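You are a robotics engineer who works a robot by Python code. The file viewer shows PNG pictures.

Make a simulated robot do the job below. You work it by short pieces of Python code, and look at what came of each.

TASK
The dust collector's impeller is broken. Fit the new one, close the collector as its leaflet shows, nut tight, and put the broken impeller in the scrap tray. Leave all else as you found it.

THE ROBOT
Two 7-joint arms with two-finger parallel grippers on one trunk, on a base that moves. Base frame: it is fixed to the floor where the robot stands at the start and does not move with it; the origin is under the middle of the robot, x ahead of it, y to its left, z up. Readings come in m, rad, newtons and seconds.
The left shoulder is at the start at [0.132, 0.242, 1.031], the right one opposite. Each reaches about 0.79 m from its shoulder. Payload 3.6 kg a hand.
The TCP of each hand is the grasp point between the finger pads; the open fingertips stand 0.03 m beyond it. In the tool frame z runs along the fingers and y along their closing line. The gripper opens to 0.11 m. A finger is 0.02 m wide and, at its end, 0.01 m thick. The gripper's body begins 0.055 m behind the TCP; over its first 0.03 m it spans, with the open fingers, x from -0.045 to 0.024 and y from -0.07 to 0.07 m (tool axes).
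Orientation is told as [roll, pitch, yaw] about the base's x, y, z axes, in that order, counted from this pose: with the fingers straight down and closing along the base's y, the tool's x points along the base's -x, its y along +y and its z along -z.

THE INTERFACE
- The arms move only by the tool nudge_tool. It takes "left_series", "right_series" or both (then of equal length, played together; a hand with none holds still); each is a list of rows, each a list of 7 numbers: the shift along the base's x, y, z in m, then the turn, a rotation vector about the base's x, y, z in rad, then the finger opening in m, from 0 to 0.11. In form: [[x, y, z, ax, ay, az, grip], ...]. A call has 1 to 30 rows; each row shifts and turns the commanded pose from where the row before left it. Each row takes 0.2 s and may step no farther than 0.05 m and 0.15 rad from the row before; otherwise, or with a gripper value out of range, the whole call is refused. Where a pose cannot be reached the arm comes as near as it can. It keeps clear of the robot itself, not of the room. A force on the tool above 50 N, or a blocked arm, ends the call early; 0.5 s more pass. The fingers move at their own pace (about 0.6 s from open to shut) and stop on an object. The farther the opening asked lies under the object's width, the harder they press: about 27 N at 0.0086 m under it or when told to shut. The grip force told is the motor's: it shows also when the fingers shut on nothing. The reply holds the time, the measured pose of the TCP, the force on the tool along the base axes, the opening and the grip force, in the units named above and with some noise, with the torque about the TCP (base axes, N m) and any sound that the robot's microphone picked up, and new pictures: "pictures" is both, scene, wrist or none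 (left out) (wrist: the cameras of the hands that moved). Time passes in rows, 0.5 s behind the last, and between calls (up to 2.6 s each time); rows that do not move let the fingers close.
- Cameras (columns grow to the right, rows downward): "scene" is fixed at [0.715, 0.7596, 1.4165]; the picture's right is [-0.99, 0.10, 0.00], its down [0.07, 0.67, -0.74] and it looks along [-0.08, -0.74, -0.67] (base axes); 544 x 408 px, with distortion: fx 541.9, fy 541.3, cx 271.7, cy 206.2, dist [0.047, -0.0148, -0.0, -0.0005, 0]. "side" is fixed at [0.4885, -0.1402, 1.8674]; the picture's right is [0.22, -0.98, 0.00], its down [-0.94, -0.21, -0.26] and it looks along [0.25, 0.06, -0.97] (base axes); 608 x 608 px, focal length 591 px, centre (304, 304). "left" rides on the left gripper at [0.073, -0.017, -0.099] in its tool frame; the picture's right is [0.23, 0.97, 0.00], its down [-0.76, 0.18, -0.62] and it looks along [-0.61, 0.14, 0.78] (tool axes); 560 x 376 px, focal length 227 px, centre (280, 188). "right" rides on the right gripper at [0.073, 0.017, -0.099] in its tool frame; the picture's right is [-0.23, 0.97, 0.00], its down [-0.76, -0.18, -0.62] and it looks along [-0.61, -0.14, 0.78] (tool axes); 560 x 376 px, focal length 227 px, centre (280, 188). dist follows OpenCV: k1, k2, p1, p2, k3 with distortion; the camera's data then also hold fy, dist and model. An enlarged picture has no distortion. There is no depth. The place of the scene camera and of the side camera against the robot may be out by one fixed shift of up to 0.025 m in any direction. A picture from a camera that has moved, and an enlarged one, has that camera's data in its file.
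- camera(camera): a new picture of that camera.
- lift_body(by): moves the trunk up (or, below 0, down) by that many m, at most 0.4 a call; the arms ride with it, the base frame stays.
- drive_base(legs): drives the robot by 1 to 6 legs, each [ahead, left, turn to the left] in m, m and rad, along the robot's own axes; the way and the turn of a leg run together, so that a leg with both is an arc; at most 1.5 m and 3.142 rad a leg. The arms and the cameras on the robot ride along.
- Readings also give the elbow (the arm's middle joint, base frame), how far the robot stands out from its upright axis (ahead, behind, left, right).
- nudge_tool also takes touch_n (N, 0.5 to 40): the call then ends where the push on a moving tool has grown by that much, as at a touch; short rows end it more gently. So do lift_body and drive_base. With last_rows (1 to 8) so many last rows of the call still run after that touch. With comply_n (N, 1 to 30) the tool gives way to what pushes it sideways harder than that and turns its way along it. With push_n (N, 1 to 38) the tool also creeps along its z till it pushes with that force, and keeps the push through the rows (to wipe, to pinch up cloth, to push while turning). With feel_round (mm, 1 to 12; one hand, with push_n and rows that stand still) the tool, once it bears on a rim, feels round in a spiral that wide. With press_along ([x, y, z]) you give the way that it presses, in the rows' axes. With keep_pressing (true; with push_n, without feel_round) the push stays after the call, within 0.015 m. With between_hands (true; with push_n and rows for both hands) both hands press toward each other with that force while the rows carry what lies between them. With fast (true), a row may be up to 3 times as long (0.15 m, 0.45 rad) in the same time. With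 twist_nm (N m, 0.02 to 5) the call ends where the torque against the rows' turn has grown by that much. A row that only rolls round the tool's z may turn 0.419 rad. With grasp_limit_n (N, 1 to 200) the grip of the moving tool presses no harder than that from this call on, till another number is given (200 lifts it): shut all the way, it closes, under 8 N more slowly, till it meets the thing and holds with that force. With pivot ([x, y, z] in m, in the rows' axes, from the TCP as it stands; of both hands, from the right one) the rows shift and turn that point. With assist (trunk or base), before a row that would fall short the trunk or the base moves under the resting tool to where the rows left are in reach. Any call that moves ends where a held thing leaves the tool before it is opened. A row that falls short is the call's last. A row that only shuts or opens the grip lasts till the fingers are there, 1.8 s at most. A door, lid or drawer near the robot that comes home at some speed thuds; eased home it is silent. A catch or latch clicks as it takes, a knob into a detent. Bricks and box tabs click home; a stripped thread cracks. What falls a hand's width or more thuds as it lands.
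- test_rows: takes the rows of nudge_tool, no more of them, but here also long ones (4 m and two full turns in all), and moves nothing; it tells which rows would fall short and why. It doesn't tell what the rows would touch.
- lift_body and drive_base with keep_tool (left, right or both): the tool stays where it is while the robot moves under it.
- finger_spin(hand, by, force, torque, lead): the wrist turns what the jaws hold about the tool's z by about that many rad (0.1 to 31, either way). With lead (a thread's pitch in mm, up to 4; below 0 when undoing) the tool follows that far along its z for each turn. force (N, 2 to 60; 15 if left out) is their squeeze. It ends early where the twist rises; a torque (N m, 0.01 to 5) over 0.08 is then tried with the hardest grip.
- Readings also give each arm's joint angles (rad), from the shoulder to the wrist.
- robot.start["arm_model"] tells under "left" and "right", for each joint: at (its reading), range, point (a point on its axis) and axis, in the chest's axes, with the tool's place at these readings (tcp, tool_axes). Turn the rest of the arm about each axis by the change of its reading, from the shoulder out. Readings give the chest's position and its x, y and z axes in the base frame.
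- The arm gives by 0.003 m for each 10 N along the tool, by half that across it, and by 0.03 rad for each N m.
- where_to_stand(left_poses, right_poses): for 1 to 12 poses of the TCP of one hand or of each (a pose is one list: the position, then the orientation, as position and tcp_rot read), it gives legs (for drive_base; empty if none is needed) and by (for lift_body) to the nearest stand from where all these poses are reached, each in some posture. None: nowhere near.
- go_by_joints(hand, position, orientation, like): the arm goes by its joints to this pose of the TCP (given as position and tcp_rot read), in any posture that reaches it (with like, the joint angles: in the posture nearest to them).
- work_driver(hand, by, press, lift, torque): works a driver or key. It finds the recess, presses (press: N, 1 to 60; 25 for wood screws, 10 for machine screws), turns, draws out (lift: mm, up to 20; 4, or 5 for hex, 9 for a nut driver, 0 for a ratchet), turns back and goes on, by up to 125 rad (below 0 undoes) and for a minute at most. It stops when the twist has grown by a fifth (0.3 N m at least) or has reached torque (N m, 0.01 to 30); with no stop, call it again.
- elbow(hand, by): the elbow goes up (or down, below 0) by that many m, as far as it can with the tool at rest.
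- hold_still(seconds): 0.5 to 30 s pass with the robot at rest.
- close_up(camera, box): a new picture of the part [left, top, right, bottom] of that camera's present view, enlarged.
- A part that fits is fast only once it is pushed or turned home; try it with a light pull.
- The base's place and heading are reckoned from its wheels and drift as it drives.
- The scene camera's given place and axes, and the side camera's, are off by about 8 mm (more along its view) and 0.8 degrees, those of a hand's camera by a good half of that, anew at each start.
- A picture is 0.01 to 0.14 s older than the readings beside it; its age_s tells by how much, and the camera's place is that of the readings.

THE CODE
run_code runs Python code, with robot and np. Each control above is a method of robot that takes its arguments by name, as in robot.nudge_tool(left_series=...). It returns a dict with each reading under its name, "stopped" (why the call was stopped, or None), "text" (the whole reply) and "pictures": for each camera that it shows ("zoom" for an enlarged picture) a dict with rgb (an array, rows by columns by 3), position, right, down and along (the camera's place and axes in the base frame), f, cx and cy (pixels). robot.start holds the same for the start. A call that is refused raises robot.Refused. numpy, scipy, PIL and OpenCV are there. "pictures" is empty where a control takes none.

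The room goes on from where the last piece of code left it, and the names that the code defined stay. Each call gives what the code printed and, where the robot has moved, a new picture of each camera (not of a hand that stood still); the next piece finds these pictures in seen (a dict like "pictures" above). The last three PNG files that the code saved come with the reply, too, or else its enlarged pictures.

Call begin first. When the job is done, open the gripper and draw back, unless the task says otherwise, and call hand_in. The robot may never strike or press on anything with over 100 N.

Request:
begin()

```text
The code runs in /workdir/runs/start0.
t: 0.0
left_position: [0.4332, 0.3724, 0.956]
left_tcp_rot: [0.0, 0.001, 0.002]
left_force: [0.0, -0.5, 0.2]
left_ft_torque: [-0.01, -0.03, 0.01]
left_grip_width: 0.11
left_finger_force: 0.0
left_joint angles: [0.126, 2.005, 0.354, 2.108, 2.557, -1.772, 1.187]
left_elbow: [0.1861, 0.5194, 1.1621]
right_position: [0.3449, -0.0517, 0.9988]
right_tcp_rot: [0.001, 0.002, 0.001]
right_force: [-0.5, -1.0, 0.4]
right_ft_torque: [-0.04, 0.01, 0.03]
right_grip_width: 0.11
right_finger_force: 0.0
right_joint angles: [2.143, 0.347, -1.201, 2.196, -1.895, 2.231, -1.993]
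right_elbow: [0.4212, -0.322, 1.1184]
trunk travel left (down, up): [-0.15, 0.613]
robot x, y, heading: [0.0023, 0.0008, -0.0]
stands out: [0.495, 0.27, 0.598, 0.39]
chest position: [0.1124, 0.0007, 1.0369]
chest axes: [[0.9497, 0.0, -0.3131], [0.0, 1.0, -0.0002], [0.3131, 0.0001, 0.9497]]
at 0 s; pictures: scene, right, left, side
```

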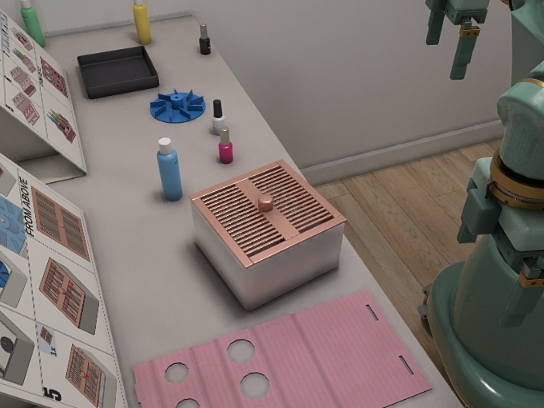

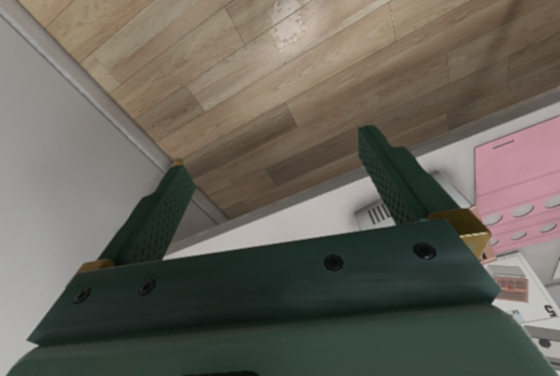

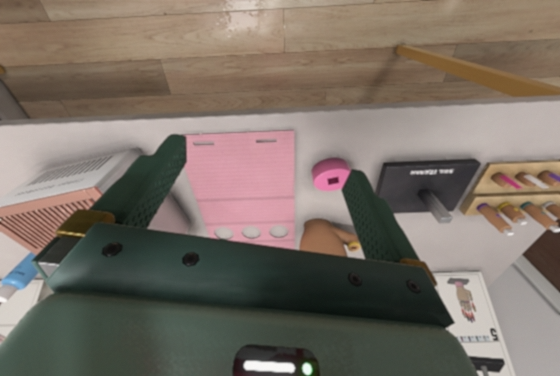

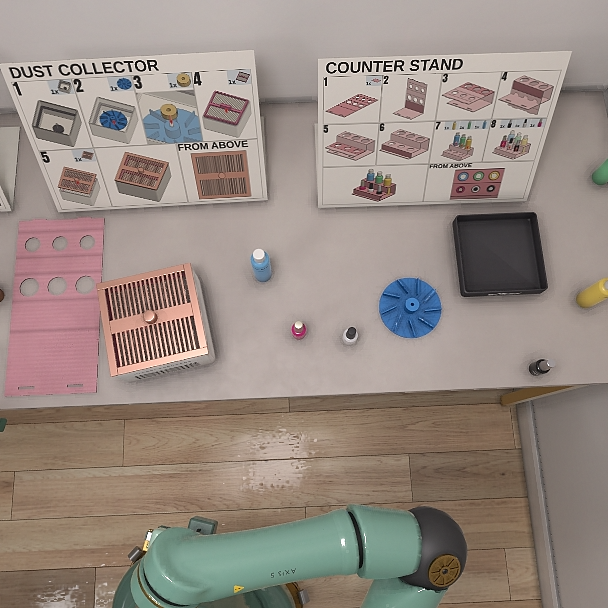

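```python
from PIL import Image
import cv2, json
def save(p,name):
    Image.fromarray(p['rgb'] if isinstance(p,dict) else p).save(name)
def zoom(cam,box,name):
    r=robot.close_up(camera=cam,box=box)
    p=r['pictures']['zoom']; save(p,name); return p
p=zoom('side',[0,50,140,160],'a.png')
p=zoom('side',[130,50,270,160],'b.png')
p=zoom('side',[20,130,270,215],'c.png')
print(p['rgb'].shape, {k:v for k,v in p.items() if k!='rgb'})
print(robot.start.keys())
print(robot.start['arm_model'])
for c in robot.start['pictures']: print(c,{k:v for k,v in robot.start['pictures'][c].items() if k!='rgb'})
```

```text
(608, 608, 3) {'position': array([ 0.4885, -0.1402,  1.8674]), 'right': array([ 0.2163, -0.9763,  0.    ]), 'down': array([-0.9438, -0.2091, -0.2561]), 'along': array([ 0.2501,  0.0554, -0.9666]), 'f': 1436.4, 'cx': 690.7, 'cy': 623.8, 'age_s': 0.107}
dict_keys(['stopped', 'text', 't', 'left_position', 'left_tcp_rot', 'left_force', 'left_ft_torque', 'left_grip_width', 'left_finger_force', 'left_joint angles', 'left_elbow', 'right_position', 'right_tcp_rot', 'right_force', 'right_ft_torque', 'right_grip_width', 'right_finger_force', 'right_joint angles', 'right_elbow', 'trunk travel left (down, up)', 'robot x, y, heading', 'stands out', 'chest position', 'chest axes', 'pictures', 'arm_model'])
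{'left': {'at': [0.12619, 2.00573, 0.355, 2.10906, 2.55778, -1.77186, 1.18647], 'range': [[-1.15192, 2.96706], [-0.40143, 2.56563], [-2.56563, 2.56563], [0.03491, 2.51327], [-2.86234, 2.86234], [-2.86234, 2.86234], [-3.00197, 3.00197]], 'point': [[0.0193, 0.1735, 0.0001], [0.0193, 0.2416, 0.0001], [0.0143, 0.3264, 0.0393], [0.0286, 0.5202, 0.1432], [0.1135, 0.4863, 0.1745], [0.2686, 0.3706, 0.205], [0.2859, 0.3706, 0.1528]], 'axis': [[0.0, -1.0, -0.0001], [0.992, 0.0, 0.1265], [0.0534, -0.9068, -0.4182], [0.4524, 0.3953, -0.7994], [-0.7917, 0.5906, -0.156], [-0.9188, -0.326, 0.2226], [-0.3142, -0.0004, 0.9494]], 'slides': [False, False, False, False, False, False, False], 'tcp': [0.3283, 0.3707, 0.0247], 'tool_axes': [[-0.9494, -0.0015, -0.3142], [-0.0015, 1.0, 0.0], [0.3142, 0.0004, -0.9494]]}, 'right': {'at': [2.14326, 0.3468, -1.20044, 2.19615, -1.89525, 2.23123, -1.99229], 'range': [[-1.15192, 2.96706], [-0.40143, 2.56563], [-2.56563, 2.56563], [0.03491, 2.51327], [-2.86234, 2.86234], [-2.86234, 2.86234], [-3.00197, 3.00197]], 'point': [[0.0193, -0.1738, 0.0001], [0.0193, -0.2419, 0.0001], [0.0933, -0.2737, 0.0478], [0.2679, -0.3223, 0.173], [0.2504, -0.2316, 0.2013], [0.1708, -0.0534, 0.2184], [0.188, -0.0534, 0.1662]], 'axis': [[0.0, -1.0, -0.0001], [0.5422, 0.0001, -0.8403], [0.7903, -0.3399, 0.5099], [-0.6088, -0.3406, 0.7165], [-0.406, 0.9097, 0.0875], [-0.5944, 0.354, -0.7221], [0.3125, 0.0002, -0.9499]], 'slides': [False, False, False, False, False, False, False], 'tcp': [0.2302, -0.0534, 0.0379], 'tool_axes': [[-0.9499, -0.0005, -0.3125], [-0.0005, 1.0, 0.0], [0.3125, 0.0002, -0.9499]]}}
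scene {'position': array([0.715 , 0.7596, 1.4165]), 'right': array([-0.9945,  0.1049,  0.    ]), 'down': array([ 0.0706,  0.6696, -0.7394]), 'along': array([-0.0775, -0.7353, -0.6733]), 'f': 541.9, 'cx': 271.7, 'cy': 206.2, 'fy': 541.3, 'dist': array([ 0.047 , -0.0148, -0.    , -0.0005,  0.    ]), 'model': 'radial', 'age_s': 0.089}
right {'position': array([ 0.2709, -0.0361,  1.1007]), 'right': array([ 0.2271,  0.9739, -0.0014]), 'down': array([ 0.764 , -0.1772,  0.6205]), 'along': array([ 0.604 , -0.142 , -0.7843]), 'f': 227.0, 'cx': 280.0, 'cy': 188.0, 'age_s': 0.085}
left {'position': array([0.3608, 0.3549, 1.0546]), 'right': array([-2.287e-01,  9.735e-01, -9.000e-04]), 'down': array([0.7599, 0.1791, 0.6248]), 'along': array([ 0.6085,  0.1422, -0.7807]), 'f': 227.0, 'cx': 280.0, 'cy': 188.0, 'age_s': 0.107}
side {'position': array([ 0.4885, -0.1402,  1.8674]), 'right': array([ 0.2163, -0.9763,  0.    ]), 'down': array([-0.9438, -0.2091, -0.2561]), 'along': array([ 0.2501,  0.0554, -0.9666]), 'f': 590.6, 'cx': 304.0, 'cy': 304.0, 'age_s': 0.107}
at 0 s; pictures: a.png, b.png, c.png
```

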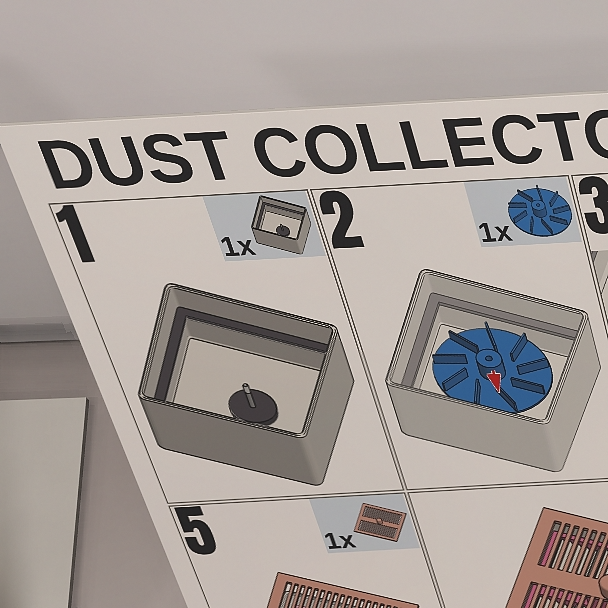

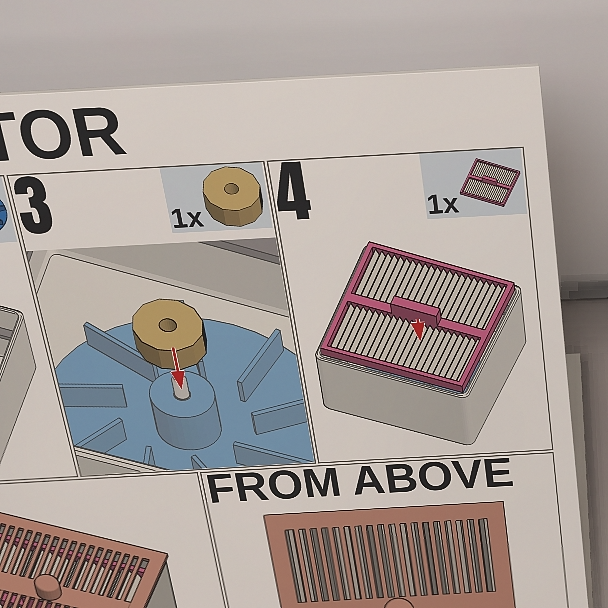

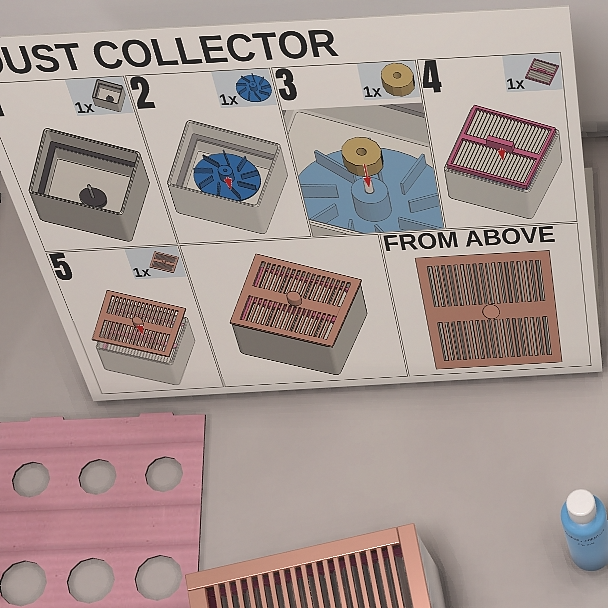

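```python
Z={}
Z['side_box']=zoom('side',[85,250,230,395],'a.png')
Z['scene_box']=zoom('scene',[175,150,365,320],'b.png')
Z['side_imp']=zoom('side',[360,255,460,355],'c.png')
```

```text
at 0 s; pictures: a.png, b.png, c.png
```

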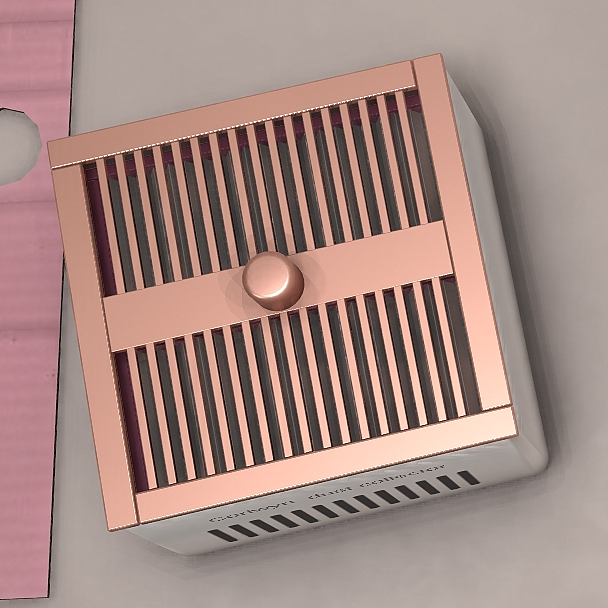

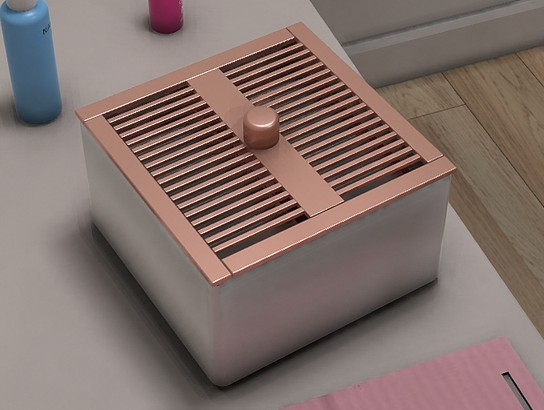

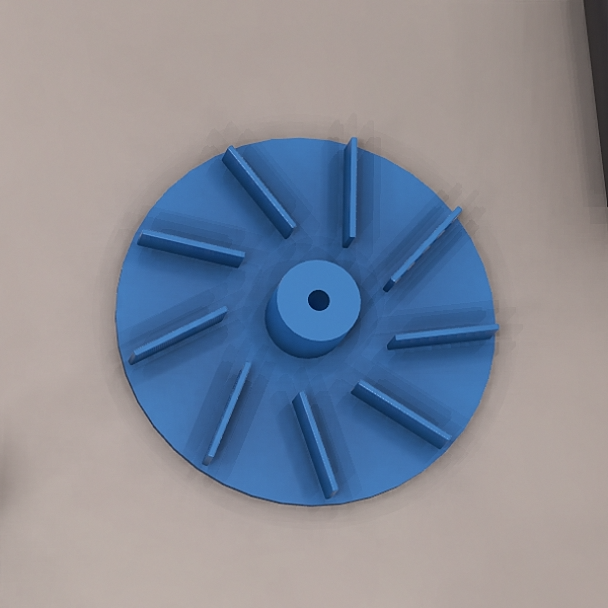

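```python
Z['scene_imp']=zoom('scene',[135,75,225,140],'a.png')
p=zoom('side',[25,90,95,160],'b.png')
p=zoom('side',[40,140,180,210],'c.png')
```

```text
at 0 s; pictures: a.png, b.png, c.png
```

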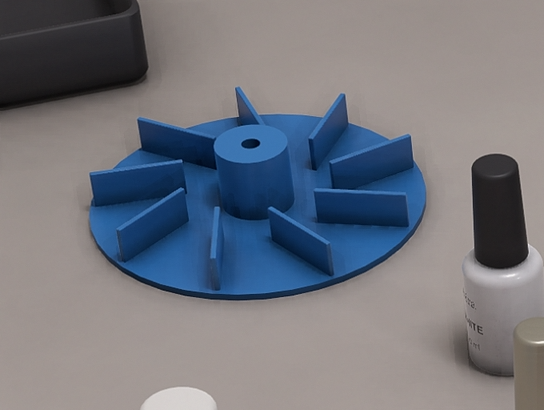

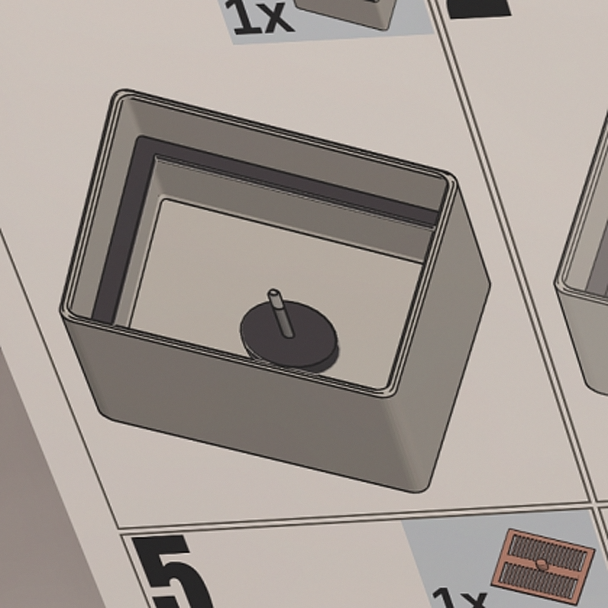

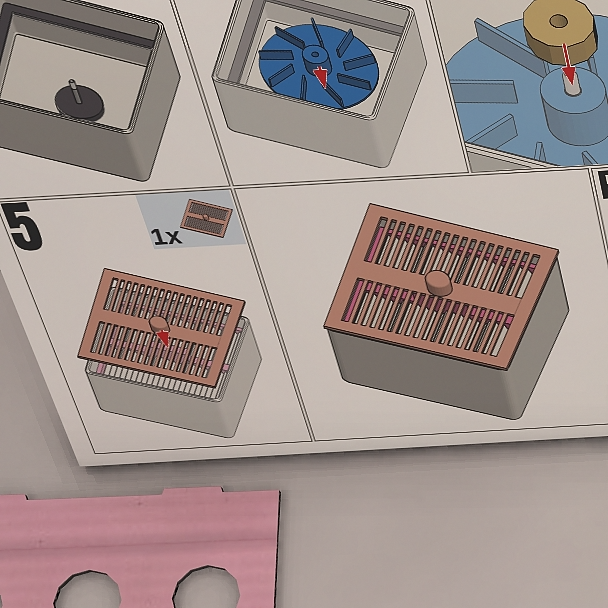

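```python
def ray(p,u,v):
    if 'dist' in p and p.get('dist') is not None:
        K=np.array([[p['f'],0,p['cx']],[0,p.get('fy',p['f']),p['cy']],[0,0,1]])
        x,y=cv2.undistortPoints(np.array([[[u,v]]],float),K,np.array(p['dist']))[0,0]
    else:
        x=(u-p['cx'])/p['f']; y=(v-p['cy'])/p['f']
    d=x*np.array(p['right'])+y*np.array(p['down'])+np.array(p['along'])
    return np.array(p['position']),d/np.linalg.norm(d)
def tri(*obs):
    A=np.zeros((3,3));b=np.zeros(3);R=[]
    for p,u,v in obs:
        o,d=ray(p,u,v);M=np.eye(3)-np.outer(d,d);A+=M;b+=M@o;R.append((o,M))
    X=np.linalg.solve(A,b)
    return X,[round(float(np.linalg.norm(M@(X-o))),4) for o,M in R]
def onz(p,u,v,z):
    o,d=ray(p,u,v);return o+d*(z-o[2])/d[2]
def proj(p,X):
    d=np.array(X)-np.array(p['position'])
    z=d@np.array(p['along'])
    return np.array([p['cx']+p['f']*(d@np.array(p['right']))/z,p['cy']+p['f']*(d@np.array(p['down']))/z])
np.set_printoptions(precision=4,suppress=True)
a,b=Z['side_box'],Z['scene_box']
print({k:v for k,v in b.items() if k!='rgb'})
for n,s,t in [('far-left',(48,142),(218,284)),('far-right',(442,54),(75,110)),('near-right',(518,434),(301,22)),('near-left',(108,530),(457,168)),('knob',(268,276),(261,117))]:
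    print(n,tri((a,*s),(b,*t)))
print('imp',tri((Z['side_imp'],318.5,300),(Z['scene_imp'],251,143)))
print('imp blade',tri((Z['side_imp'],497,327),(Z['scene_imp'],238,87)))
```

```text
{'position': array([0.715 , 0.7596, 1.4165]), 'right': array([-0.9945,  0.1049,  0.    ]), 'down': array([ 0.0706,  0.6696, -0.7394]), 'along': array([-0.0775, -0.7353, -0.6733]), 'f': 1306.1, 'cx': 276.0, 'cy': 135.5, 'age_s': 0.089}
far-left (array([0.6997, 0.2816, 0.8722]), [0.003, 0.003])
far-right (array([0.7759, 0.1297, 0.8736]), [0.0002, 0.0002])
near-right (array([0.6244, 0.0564, 0.8755]), [0.0006, 0.0006])
near-left (array([0.5498, 0.2077, 0.8748]), [0.0021, 0.0021])
knob (array([0.6627, 0.1687, 0.8918]), [0.0009, 0.0009])
imp (array([ 0.8091, -0.2769,  0.8028]), [0.002, 0.002])
imp blade (array([ 0.816 , -0.3335,  0.793 ]), [0.0025, 0.0025])
at 0 s; pictures: none, as the robot has not moved
```

```python
S=robot.start['pictures']
def ortho(p,z,x0,x1,y0,y1,res=0.001,grid=0.05):
    xs=np.arange(x1,x0,-res); ys=np.arange(y1,y0,-res)
    X,Y=np.meshgrid(xs,ys,indexing='ij')
    P=np.stack([X,Y,np.full_like(X,z)],-1)-np.array(p['position'])
    zz=P@np.array(p['along']); x=(P@np.array(p['right']))/zz; y=(P@np.array(p['down']))/zz
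    if p.get('dist') is not None:
        k=p['dist']; r2=x*x+y*y; s=1+k[0]*r2+k[1]*r2*r2; x=x*s;y=y*s
    u=p['cx']+p['f']*x; v=p['cy']+p['f']*y
    u[zz<=0]=-100
    im=cv2.remap(np.ascontiguousarray(p['rgb']),u.astype(np.float32),v.astype(np.float32),cv2.INTER_CUBIC)
    if grid:
        for gx in np.arange(np.ceil(x0/grid)*grid,x1,grid):
            r=int(round((x1-gx)/res)); cv2.line(im,(0,r),(12,r),(255,255,0),1); cv2.putText(im,'%.2f'%gx,(14,r+4),0,0.4,(255,255,0),1)
            for gy in np.arange(np.ceil(y0/grid)*grid,y1,grid):
                c=int(round((y1-gy)/res)); cv2.circle(im,(c,r),1,(0,255,0),-1)
        for gy in np.arange(np.ceil(y0/grid)*grid,y1,grid):
            c=int(round((y1-gy)/res)); cv2.line(im,(c,0),(c,12),(255,255,0),1); cv2.putText(im,'%.2f'%gy,(c-15,24),0,0.4,(255,255,0),1)
    return im
print('cardboard corner',tri((S['side'],97,392),(S['scene'],367,291)), tri((S['side'],5,396),(S['scene'],431,389)))
print('hole',tri((S['side'],87,284),(S['scene'],241,350)))
save(ortho(S['side'],0.778,0.4,1.15,-0.65,0.5),'a.png')
save(ortho(S['scene'],0.778,0.4,1.15,-0.65,0.5),'b.png')
save(ortho(S['left'],0.778,0.4,1.15,-0.05,0.9),'c.png')
```

```text
cardboard corner (array([0.5219, 0.2598, 0.7735]), [0.0034, 0.0034]) (array([0.4783, 0.4233, 0.7734]), [0.0035, 0.0035])
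hole (array([0.7164, 0.3413, 0.7734]), [0.0035, 0.0035])
at 0 s; pictures: a.png, b.png, c.png
```

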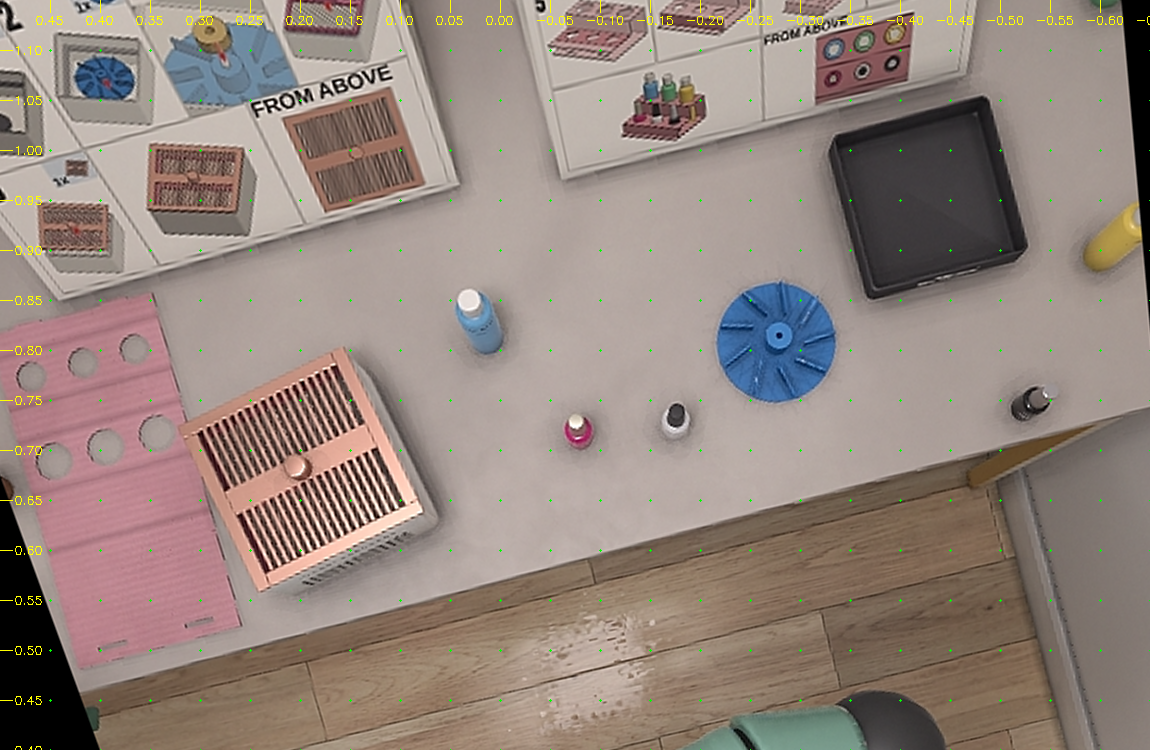

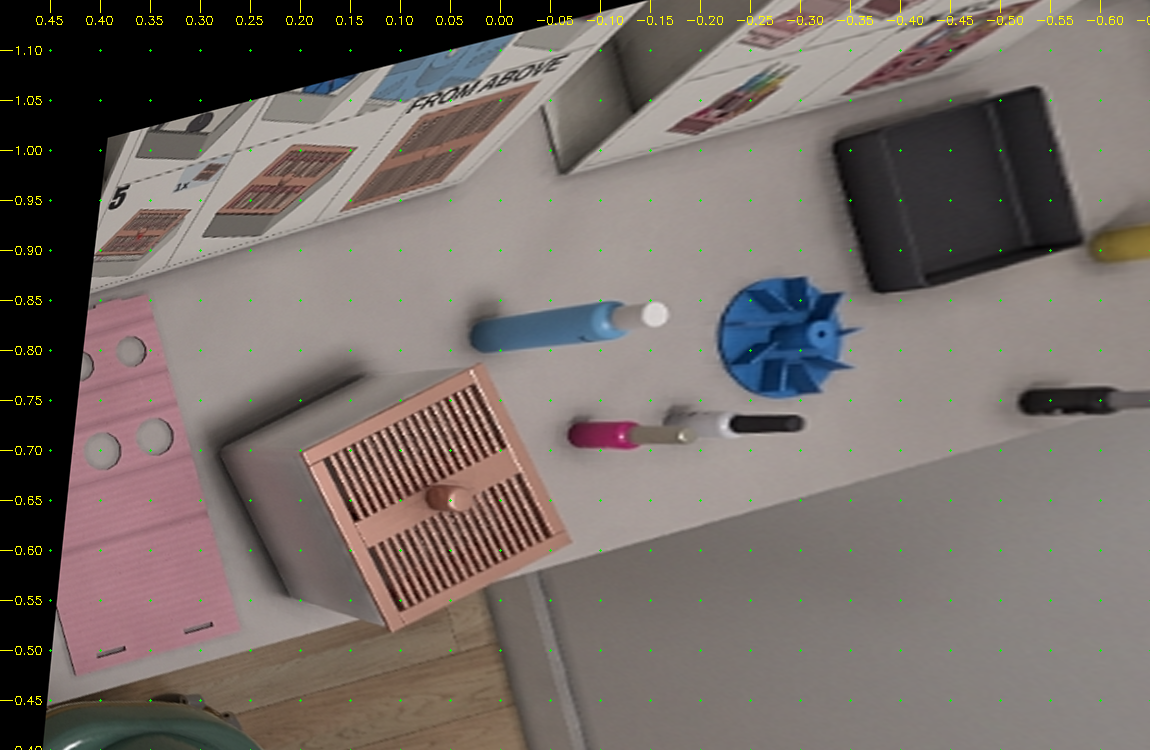

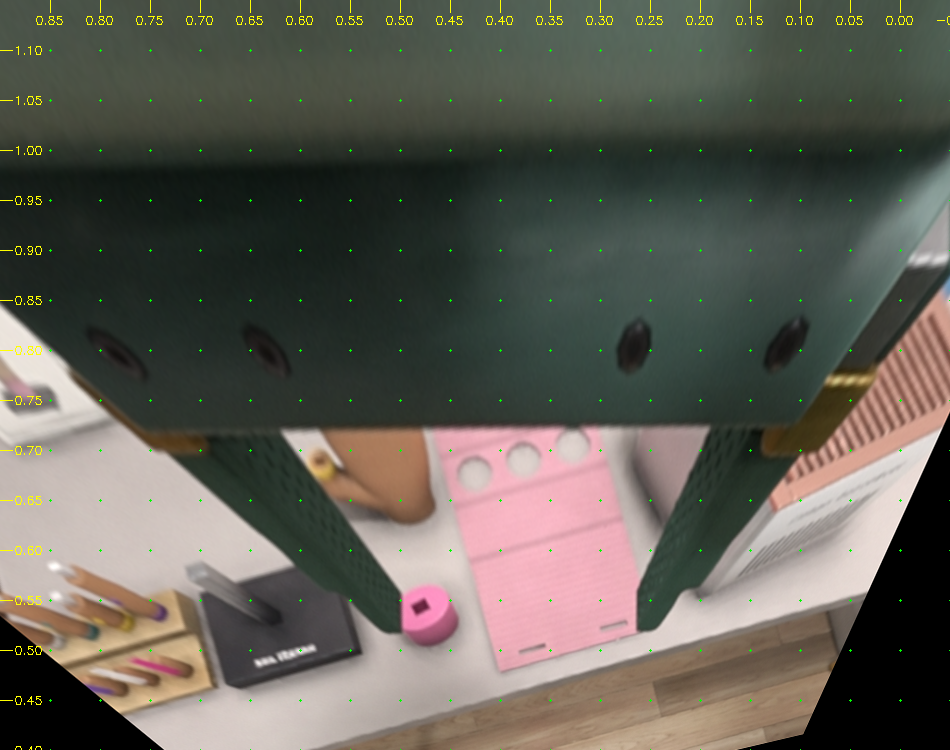

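```python
p=zoom('side',[445,205,555,315],'a.png')
p=zoom('scene',[400,0,544,110],'b.png')
p=zoom('scene',[400,130,544,330],'c.png')
yw=0.457
r=robot.where_to_stand(left_poses=[[0.66,0.155,0.84,0,0,yw],[0.66,0.155,0.98,0,0,yw],[0.6,0.36,0.82,0,0,0.25]],
   right_poses=[[0.66,0.155,0.84,0,0,yw],[0.66,0.155,0.98,0,0,yw],[0.81,-0.29,0.82,0,0,0],[0.94,-0.44,0.83,0,0,0],[0.865,-0.13,0.82,0,0,0.2]])
print(r['text'])
```

```text
legs: [[0.3, -0.075, 0.0], [0.0, 0.0, 0.262]]
by: 0.0
at 0 s; pictures: scene, side, a.png, b.png, c.png
```

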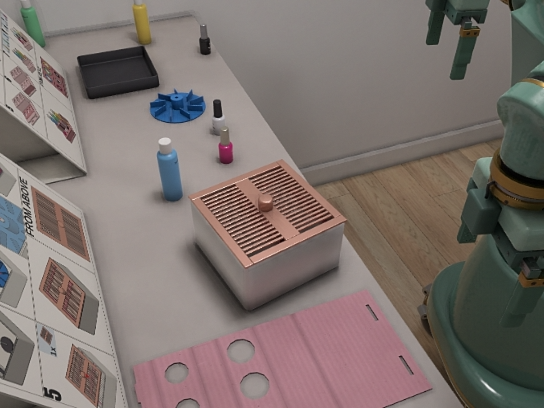

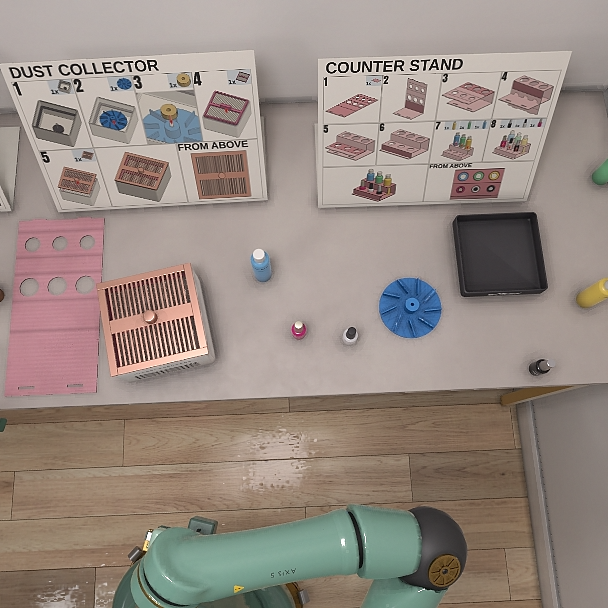

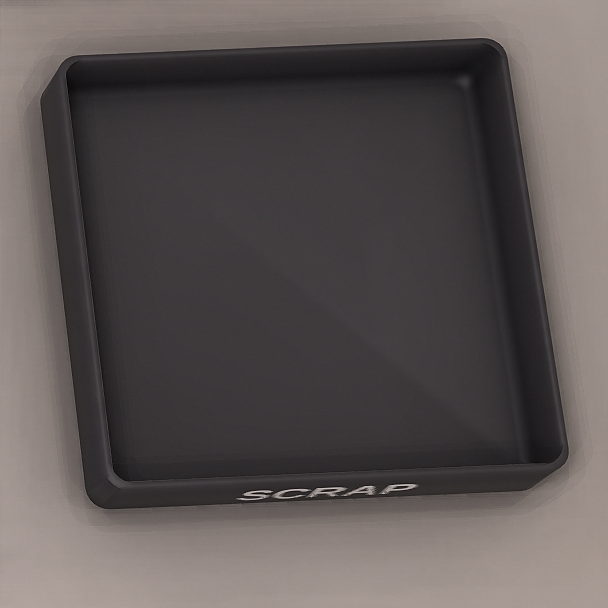

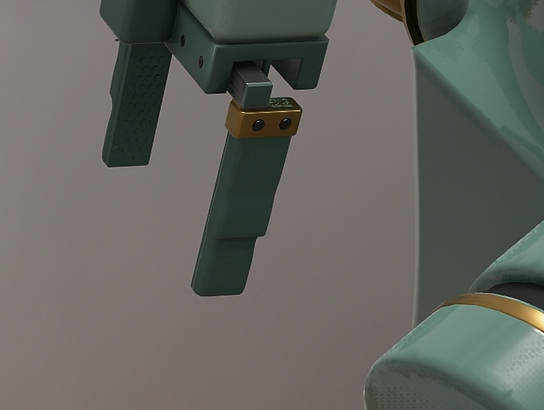

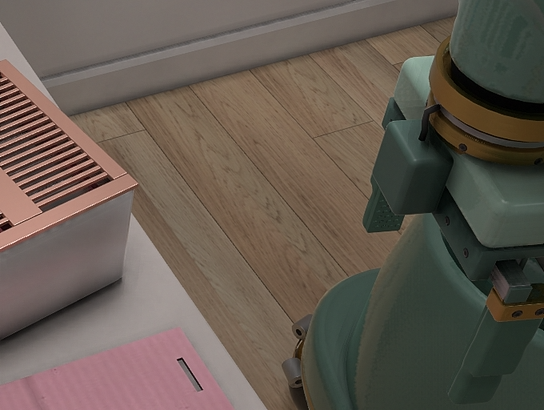

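```python
from scipy.spatial.transform import Rotation as Rot
last={}
def rec(r):
    global last
    last=r; return r
def show(r,hands=('left','right')):
    print('t',r['t'],'stopped',r['stopped'])
    for h in hands:
        if h+'_position' in r:
            print(h,'pos',np.array(r[h+'_position']),'rot',r[h+'_tcp_rot'],'F',r[h+'_force'],'T',r[h+'_ft_torque'],'w',r[h+'_grip_width'],'gf',r[h+'_finger_force'])
r=rec(robot.nudge_tool(left_series=[[0,0,0.025,0,0,0,0.11]]*2))
r=rec(robot.drive_base(legs=[[0.2,-0.06,0],[0,0,0.23]]))
print(r['text'])
```

```text
t: 5.1
left_position: [0.5304, 0.4044, 1.0064]
left_tcp_rot: [-0.001, 0.001, 0.24]
left_force: [-0.3, -0.5, 0.1]
left_ft_torque: [0.03, 0.03, -0.01]
left_grip_width: 0.11
left_finger_force: 0.1
left_joint angles: [0.211, 2.098, 0.361, 2.033, 2.728, -1.852, 1.164]
left_elbow: [0.2496, 0.4778, 1.1933]
right_position: [0.5446, -0.0274, 0.9996]
right_tcp_rot: [0.0, 0.002, 0.241]
right_force: [0.2, -0.2, 1.0]
right_ft_torque: [0.0, 0.0, 0.0]
right_grip_width: 0.11
right_finger_force: 0.0
right_joint angles: [2.143, 0.347, -1.201, 2.196, -1.894, 2.232, -1.993]
right_elbow: [0.683, -0.2715, 1.1145]
trunk travel left (down, up): [-0.15, 0.613]
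robot x, y, heading: [0.1982, -0.0546, 0.239]
stands out: [0.495, 0.327, 0.584, 0.391]
chest position: [0.3093, -0.0299, 1.0363]
chest axes: [[0.9226, 0.2252, -0.3133], [-0.237, 0.9715, 0.0004], [0.3045, 0.0739, 0.9496]]
at 5 s; pictures: scene, right, left, side
```

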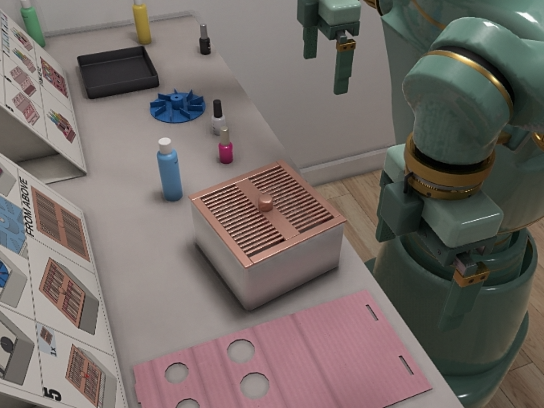

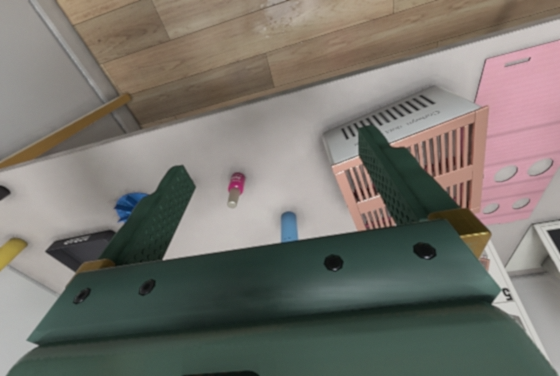

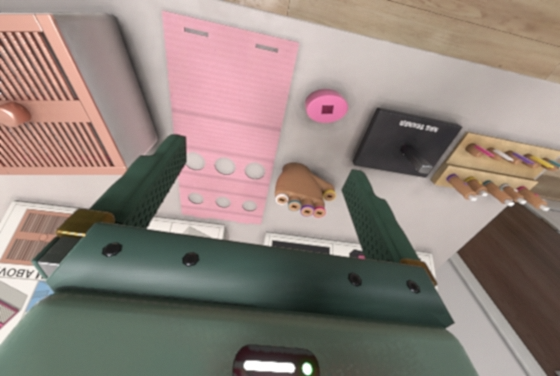

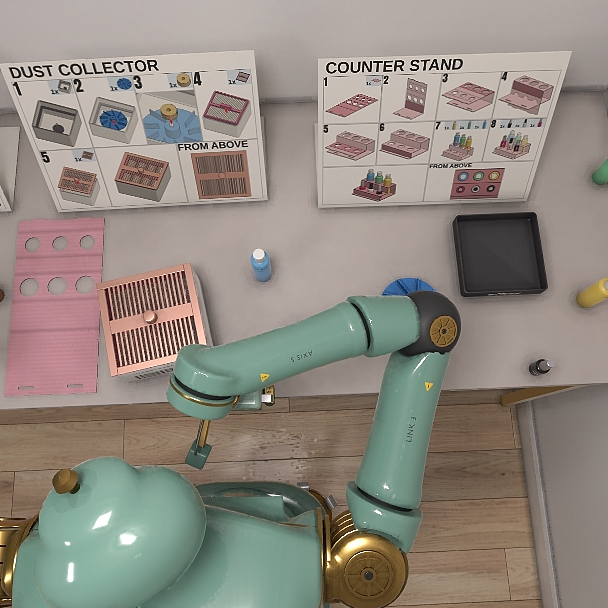

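```python
r=rec(robot.drive_base(legs=[[0.065,-0.015,0]]))
print(r['text'])
r2=robot.where_to_stand(left_poses=[[0.66,0.155,0.84,0,0,yw],[0.66,0.155,0.98,0,0,yw],[0.6,0.36,0.82,0,0,0.25],[0.75,0.38,0.82,0,0,0.25]],
   right_poses=[[0.66,0.155,0.84,0,0,yw],[0.66,0.155,0.98,0,0,yw],[0.81,-0.29,0.82,0,0,0],[0.92,-0.43,0.83,0,0,0],[0.865,-0.13,0.82,0,0,0.2]])
print(r2['text'])
```

```text
t: 6.7
left_position: [0.5967, 0.4055, 1.0052]
left_tcp_rot: [-0.001, 0.0, 0.239]
left_force: [-0.4, 0.6, 0.8]
left_ft_torque: [-0.01, -0.01, 0.02]
left_grip_width: 0.11
left_finger_force: 0.1
left_joint angles: [0.211, 2.1, 0.361, 2.033, 2.728, -1.852, 1.164]
left_elbow: [0.3162, 0.4776, 1.1918]
right_position: [0.6108, -0.0264, 1.0002]
right_tcp_rot: [0.0, 0.002, 0.241]
right_force: [-0.6, 0.1, 0.9]
right_ft_torque: [0.01, -0.04, 0.02]
right_grip_width: 0.11
right_finger_force: 0.2
right_joint angles: [2.143, 0.347, -1.201, 2.196, -1.894, 2.231, -1.993]
right_elbow: [0.7508, -0.2712, 1.1149]
trunk travel left (down, up): [-0.15, 0.613]
robot x, y, heading: [0.2642, -0.056, 0.239]
stands out: [0.494, 0.312, 0.585, 0.39]
chest position: [0.3733, -0.0301, 1.0364]
chest axes: [[0.9231, 0.2242, -0.3126], [-0.2361, 0.9717, -0.0002], [0.3037, 0.074, 0.9499]]
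legs: []
by: 0.0
at 7 s; pictures: scene, right, left, side
```

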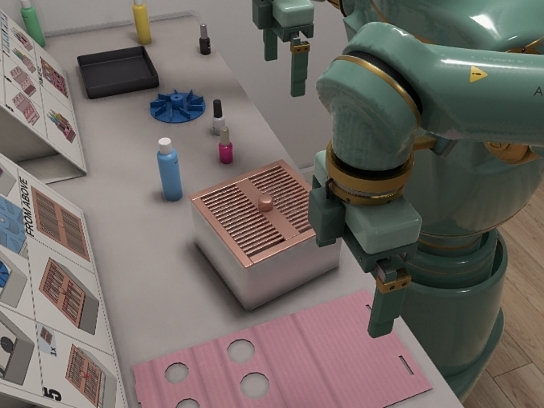

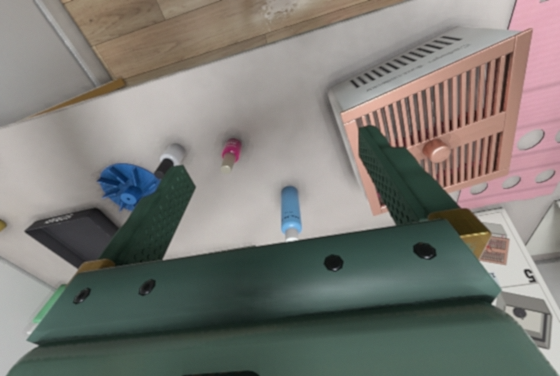

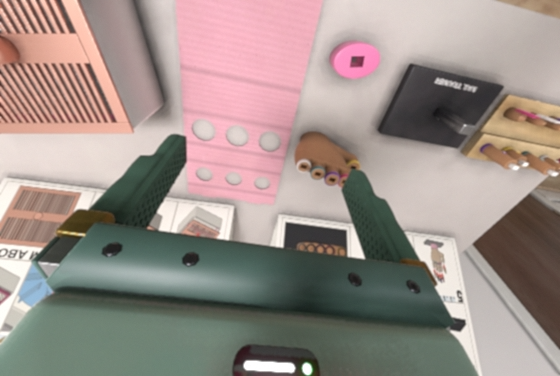

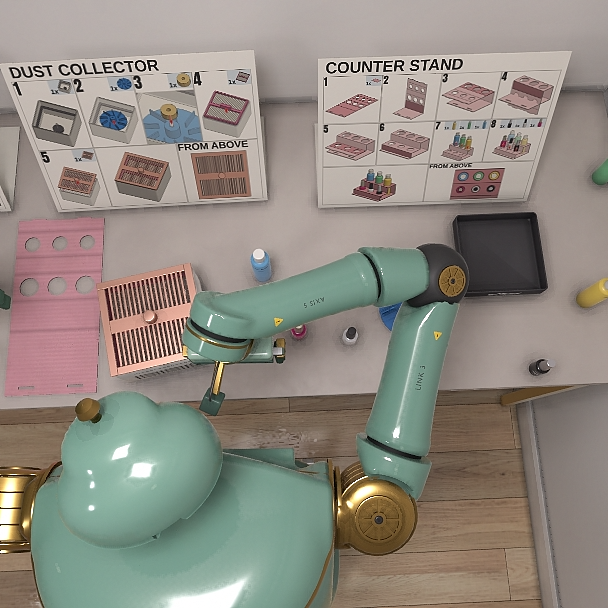

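```python
R0=np.diag([-1.,1,-1])
def Rof(rpy): return Rot.from_euler('xyz',rpy).as_matrix()@R0
def pose(h,r=None):
    r=r or last
    return np.array(r[h+'_position']),Rof(r[h+'_tcp_rot'])
G={'left':0.11,'right':0.11}
def rows_to(h,pos=None,rpy=None,grip=None,step=0.03,astep=0.12,nmin=1):
    p,R=pose(h)
    d=np.zeros(3) if pos is None else np.array(pos,float)-p
    w=np.zeros(3) if rpy is None else Rot.from_matrix(Rof(rpy)@R.T).as_rotvec()
    n=max(nmin,int(np.ceil(np.linalg.norm(d)/step)),int(np.ceil(np.linalg.norm(w)/astep)))
    g=G[h] if grip is None else grip
    return [[*(d/n),*(w/n),g] for i in range(n)]
def run(h,rows,**kw):
    rows=[[float(x) for x in row] for row in rows]
    for i in range(0,len(rows),30):
        r=rec(robot.nudge_tool(**{h+'_series':rows[i:i+30]},**kw))
        G[h]=rows[i:i+30][-1][6]
        if r['stopped']: print('STOPPED:',r['stopped']); break
    return r
def goto(h,pos=None,yaw=None,grip=None,step=0.03,astep=0.12,rpy=None,nmin=1,**kw):
    if yaw is not None: rpy=[0,0,yaw]
    r=run(h,rows_to(h,pos,rpy,grip,step,astep,nmin),**kw)
    if pos is not None and not r['stopped']:
        e=np.array(pos)-np.array(r[h+'_position'])
        if np.linalg.norm(e)>0.003: print('pos err',e, r['text'][:300])
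    return r
def rel(h,d,grip=None,step=0.03,w=(0,0,0),astep=0.12,**kw):
    d=np.array(d,float); w=np.array(w,float)
    n=max(1,int(np.ceil(np.linalg.norm(d)/step-1e-9)),int(np.ceil(np.linalg.norm(w)/astep-1e-9)))
    g=G[h] if grip is None else grip
    return run(h,[[*(d/n),*(w/n),g]]*n,**kw)
def still(h,n=3,grip=None,**kw):
    g=G[h] if grip is None else grip
    return run(h,[[0,0,0,0,0,0,g]]*n,**kw)
V={}
def shot(h,name,box=None):
    r=robot.camera(camera=h) if box is None else robot.close_up(camera=h,box=box)
    p=dict(r['pictures'][h if box is None else 'zoom'])
    if h in('left','right'):
        rr=r if h+'_position' in r else last
        p['tp'],p['tR']=pose(h,rr); p['hand']=h
    V[name]=p; save(p,name+'.png'); return p
r=goto('right',[0.66,-0.22,1.0],yaw=0.24)
show(r)
r=goto('left',[0.66,0.155,1.0],yaw=yw)
show(r)
rr=robot.camera(camera='left'); print(rr['text'], rr.keys())
```

```text
pos err [ 0.0028 -0.0001 -0.0014] t: 8.5
left_position: [0.597, 0.4055, 1.0049]
left_tcp_rot: [-0.001, 0.0, 0.239]
left_force: [-0.8, 0.1, 0.2]
left_ft_torque: [0.0, 0.02, 0.03]
left_grip_width: 0.11
left_finger_force: 0.0
left_joint angles: [0.211, 2.098, 0.361, 2.033, 2.728, -1.852, 1.164]
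left_elbow: [0.3162, 0.4776, 1.1918]
righ
t 8.5 stopped None
left pos [0.597  0.4055 1.0049] rot [-0.001, 0.0, 0.239] F [-0.8, 0.1, 0.2] T [0.0, 0.02, 0.03] w 0.11 gf 0.0
right pos [ 0.6572 -0.2199  1.0014] rot [0.004, 0.001, 0.24] F [0.0, -0.1, -0.2] T [0.0, 0.0, 0.0] w 0.11 gf 0.1
pos err [ 0.0015  0.0001 -0.0027] t: 10.7
left_position: [0.6585, 0.1549, 1.0027]
left_tcp_rot: [0.0, -0.003, 0.458]
left_force: [0.2, 0.0, -0.1]
left_ft_torque: [0.02, 0.01, 0.0]
left_grip_width: 0.11
left_finger_force: 0.0
left_joint angles: [-0.579, 2.56, 1.368, 2.035, 2.712, -1.808, 2.159]
left_elbow: [0.5134, 0.4051, 1.1964]
ri
t 10.7 stopped None
left pos [0.6585 0.1549 1.0027] rot [0.0, -0.003, 0.458] F [0.2, 0.0, -0.1] T [0.02, 0.01, 0.0] w 0.11 gf 0.0
right pos [ 0.6568 -0.2191  1.0015] rot [-0.001, 0.001, 0.238] F [-0.2, -0.1, -0.4] T [0.0, 0.0, 0.02] w 0.11 gf 0.2
taken dict_keys(['stopped', 'text', 'taken', 'pictures'])
at 11 s; pictures: scene, right, left, side
```

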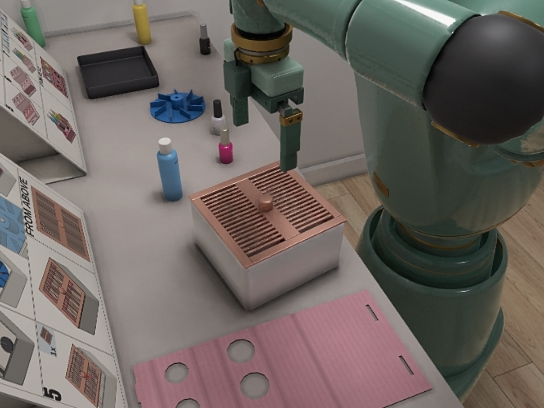

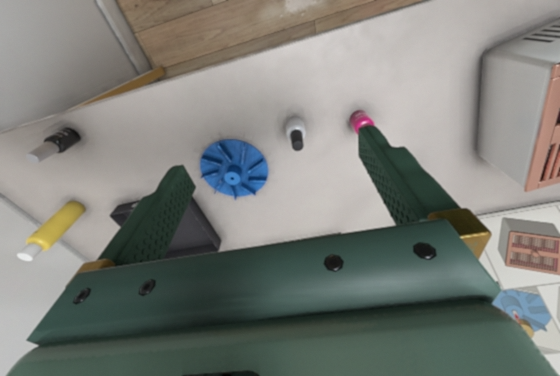

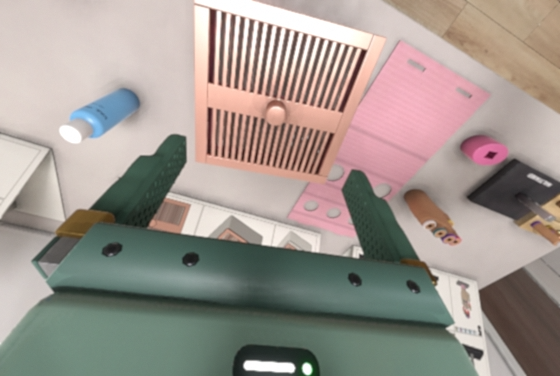

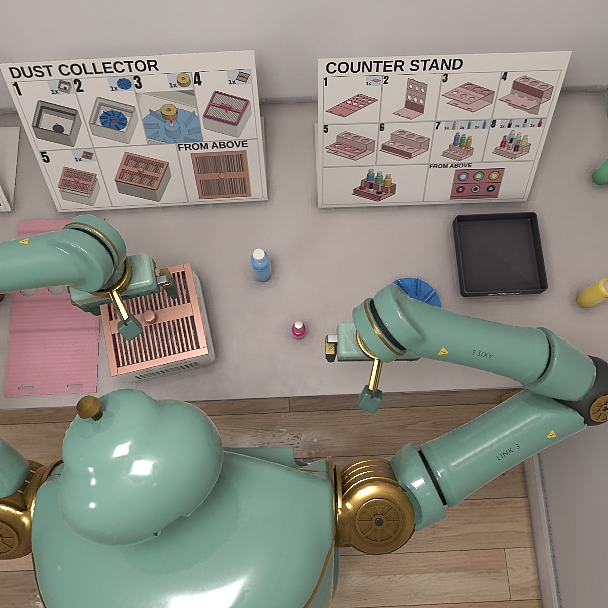

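```python
import time
def meanpose(h,n=3):
    P=[];Q=[]
    for i in range(n):
        r=still(h,1); P.append(r[h+'_position']); Q.append(r[h+'_tcp_rot'])
    return np.mean(P,0),Rof(np.mean(Q,0))
def calshot(h,name,boxes=([140,0,420,188],)):
    tp,tR=meanpose(h,2)
    out=[]
    for i,b in enumerate(boxes):
        r=robot.close_up(camera=h,box=list(b)); p=dict(r['pictures']['zoom']); p['tp']=tp;p['tR']=tR;p['hand']=h
        out.append(p)
    V[name]=out[0]
    return out
t0=time.time()
CL=[]
for i,(pos,rpy) in enumerate([([0.65,0.155,1.0],[0,0,yw]),([0.63,0.17,0.96],[0,0,yw-0.7]),([0.66,0.19,0.99],[0,0,yw-1.3]),([0.65,0.21,0.98],[-0.25,0,yw-0.3]),([0.63,0.13,0.98],[0.1,-0.2,yw+0.4])]):
    rows=rows_to('left',pos,rpy)
    tr=robot.test_rows(left_series=[[float(x) for x in q] for q in rows]); print(tr['text'][:200])
    r=run('left',rows)
    CL+=calshot('left','L%d'%i,([120,0,440,215],))
    show(last,['left']); print(last['left_joint angles'])
print(time.time()-t0)
im=np.vstack([np.hstack([CL[0]['rgb'],CL[1]['rgb']]),np.hstack([CL[2]['rgb'],CL[3]['rgb']]),np.hstack([CL[4]['rgb'],CL[4]['rgb']*0])]); save(im,'a.png'); print(CL[0]['rgb'].shape)
```

```text
every row is in reach
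t 11.8 stopped None
left pos [0.6486 0.1533 0.9985] rot [0.004, 0.003, 0.454] F [0.2, 0.2, -0.7] T [-0.01, 0.01, 0.01] w 0.11 gf 0.1
[-0.571, 2.55, 1.361, 2.066, 2.714, -1.794, 2.166]
every row is in reach
t 14.2 stopped None
left pos [0.6313 0.1712 0.9622] rot [0.001, 0.003, -0.243] F [-1.5, 0.3, -0.5] T [0.0, -0.02, -0.01] w 0.11 gf 0.0
[-0.754, 2.447, 1.508, 2.206, 2.628, -1.888, 1.618]
every row is in reach
t 16.6 stopped None
left pos [0.6618 0.1897 0.9895] rot [-0.005, -0.001, -0.842] F [-0.5, 0.5, 0.2] T [0.01, -0.02, -0.02] w 0.11 gf 0.0
[-0.805, 2.438, 1.569, 2.058, 2.695, -2.039, 0.977]
every row is in reach
t 19.3 stopped None
left pos [0.65   0.2113 0.9789] rot [-0.249, -0.005, 0.156] F [0.1, -0.7, 0.0] T [0.01, 0.0, 0.01] w 0.11 gf 0.1
[-0.688, 2.215, 1.396, 2.15, 2.611, -1.676, 1.623]
left hand would fall short: row 6, 7 (row 6: joint 2 at its end (1 is at the shoulder); short by 0.011 m and 0.105 rad; another posture of the arm reaches the last pose; with assist the robot looks fo
t 21.7 stopped None
left pos [0.6337 0.1508 0.9805] rot [0.02, -0.128, 0.693] F [-0.1, -0.5, -0.1] T [-0.02, 0.03, -0.04] w 0.11 gf 0.0
[-0.759, 2.56, 1.593, 2.199, 2.639, -2.018, 2.744]
19.065743684768677
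(376, 560, 3)
at 22 s; pictures: scene, left, side, a.png
```

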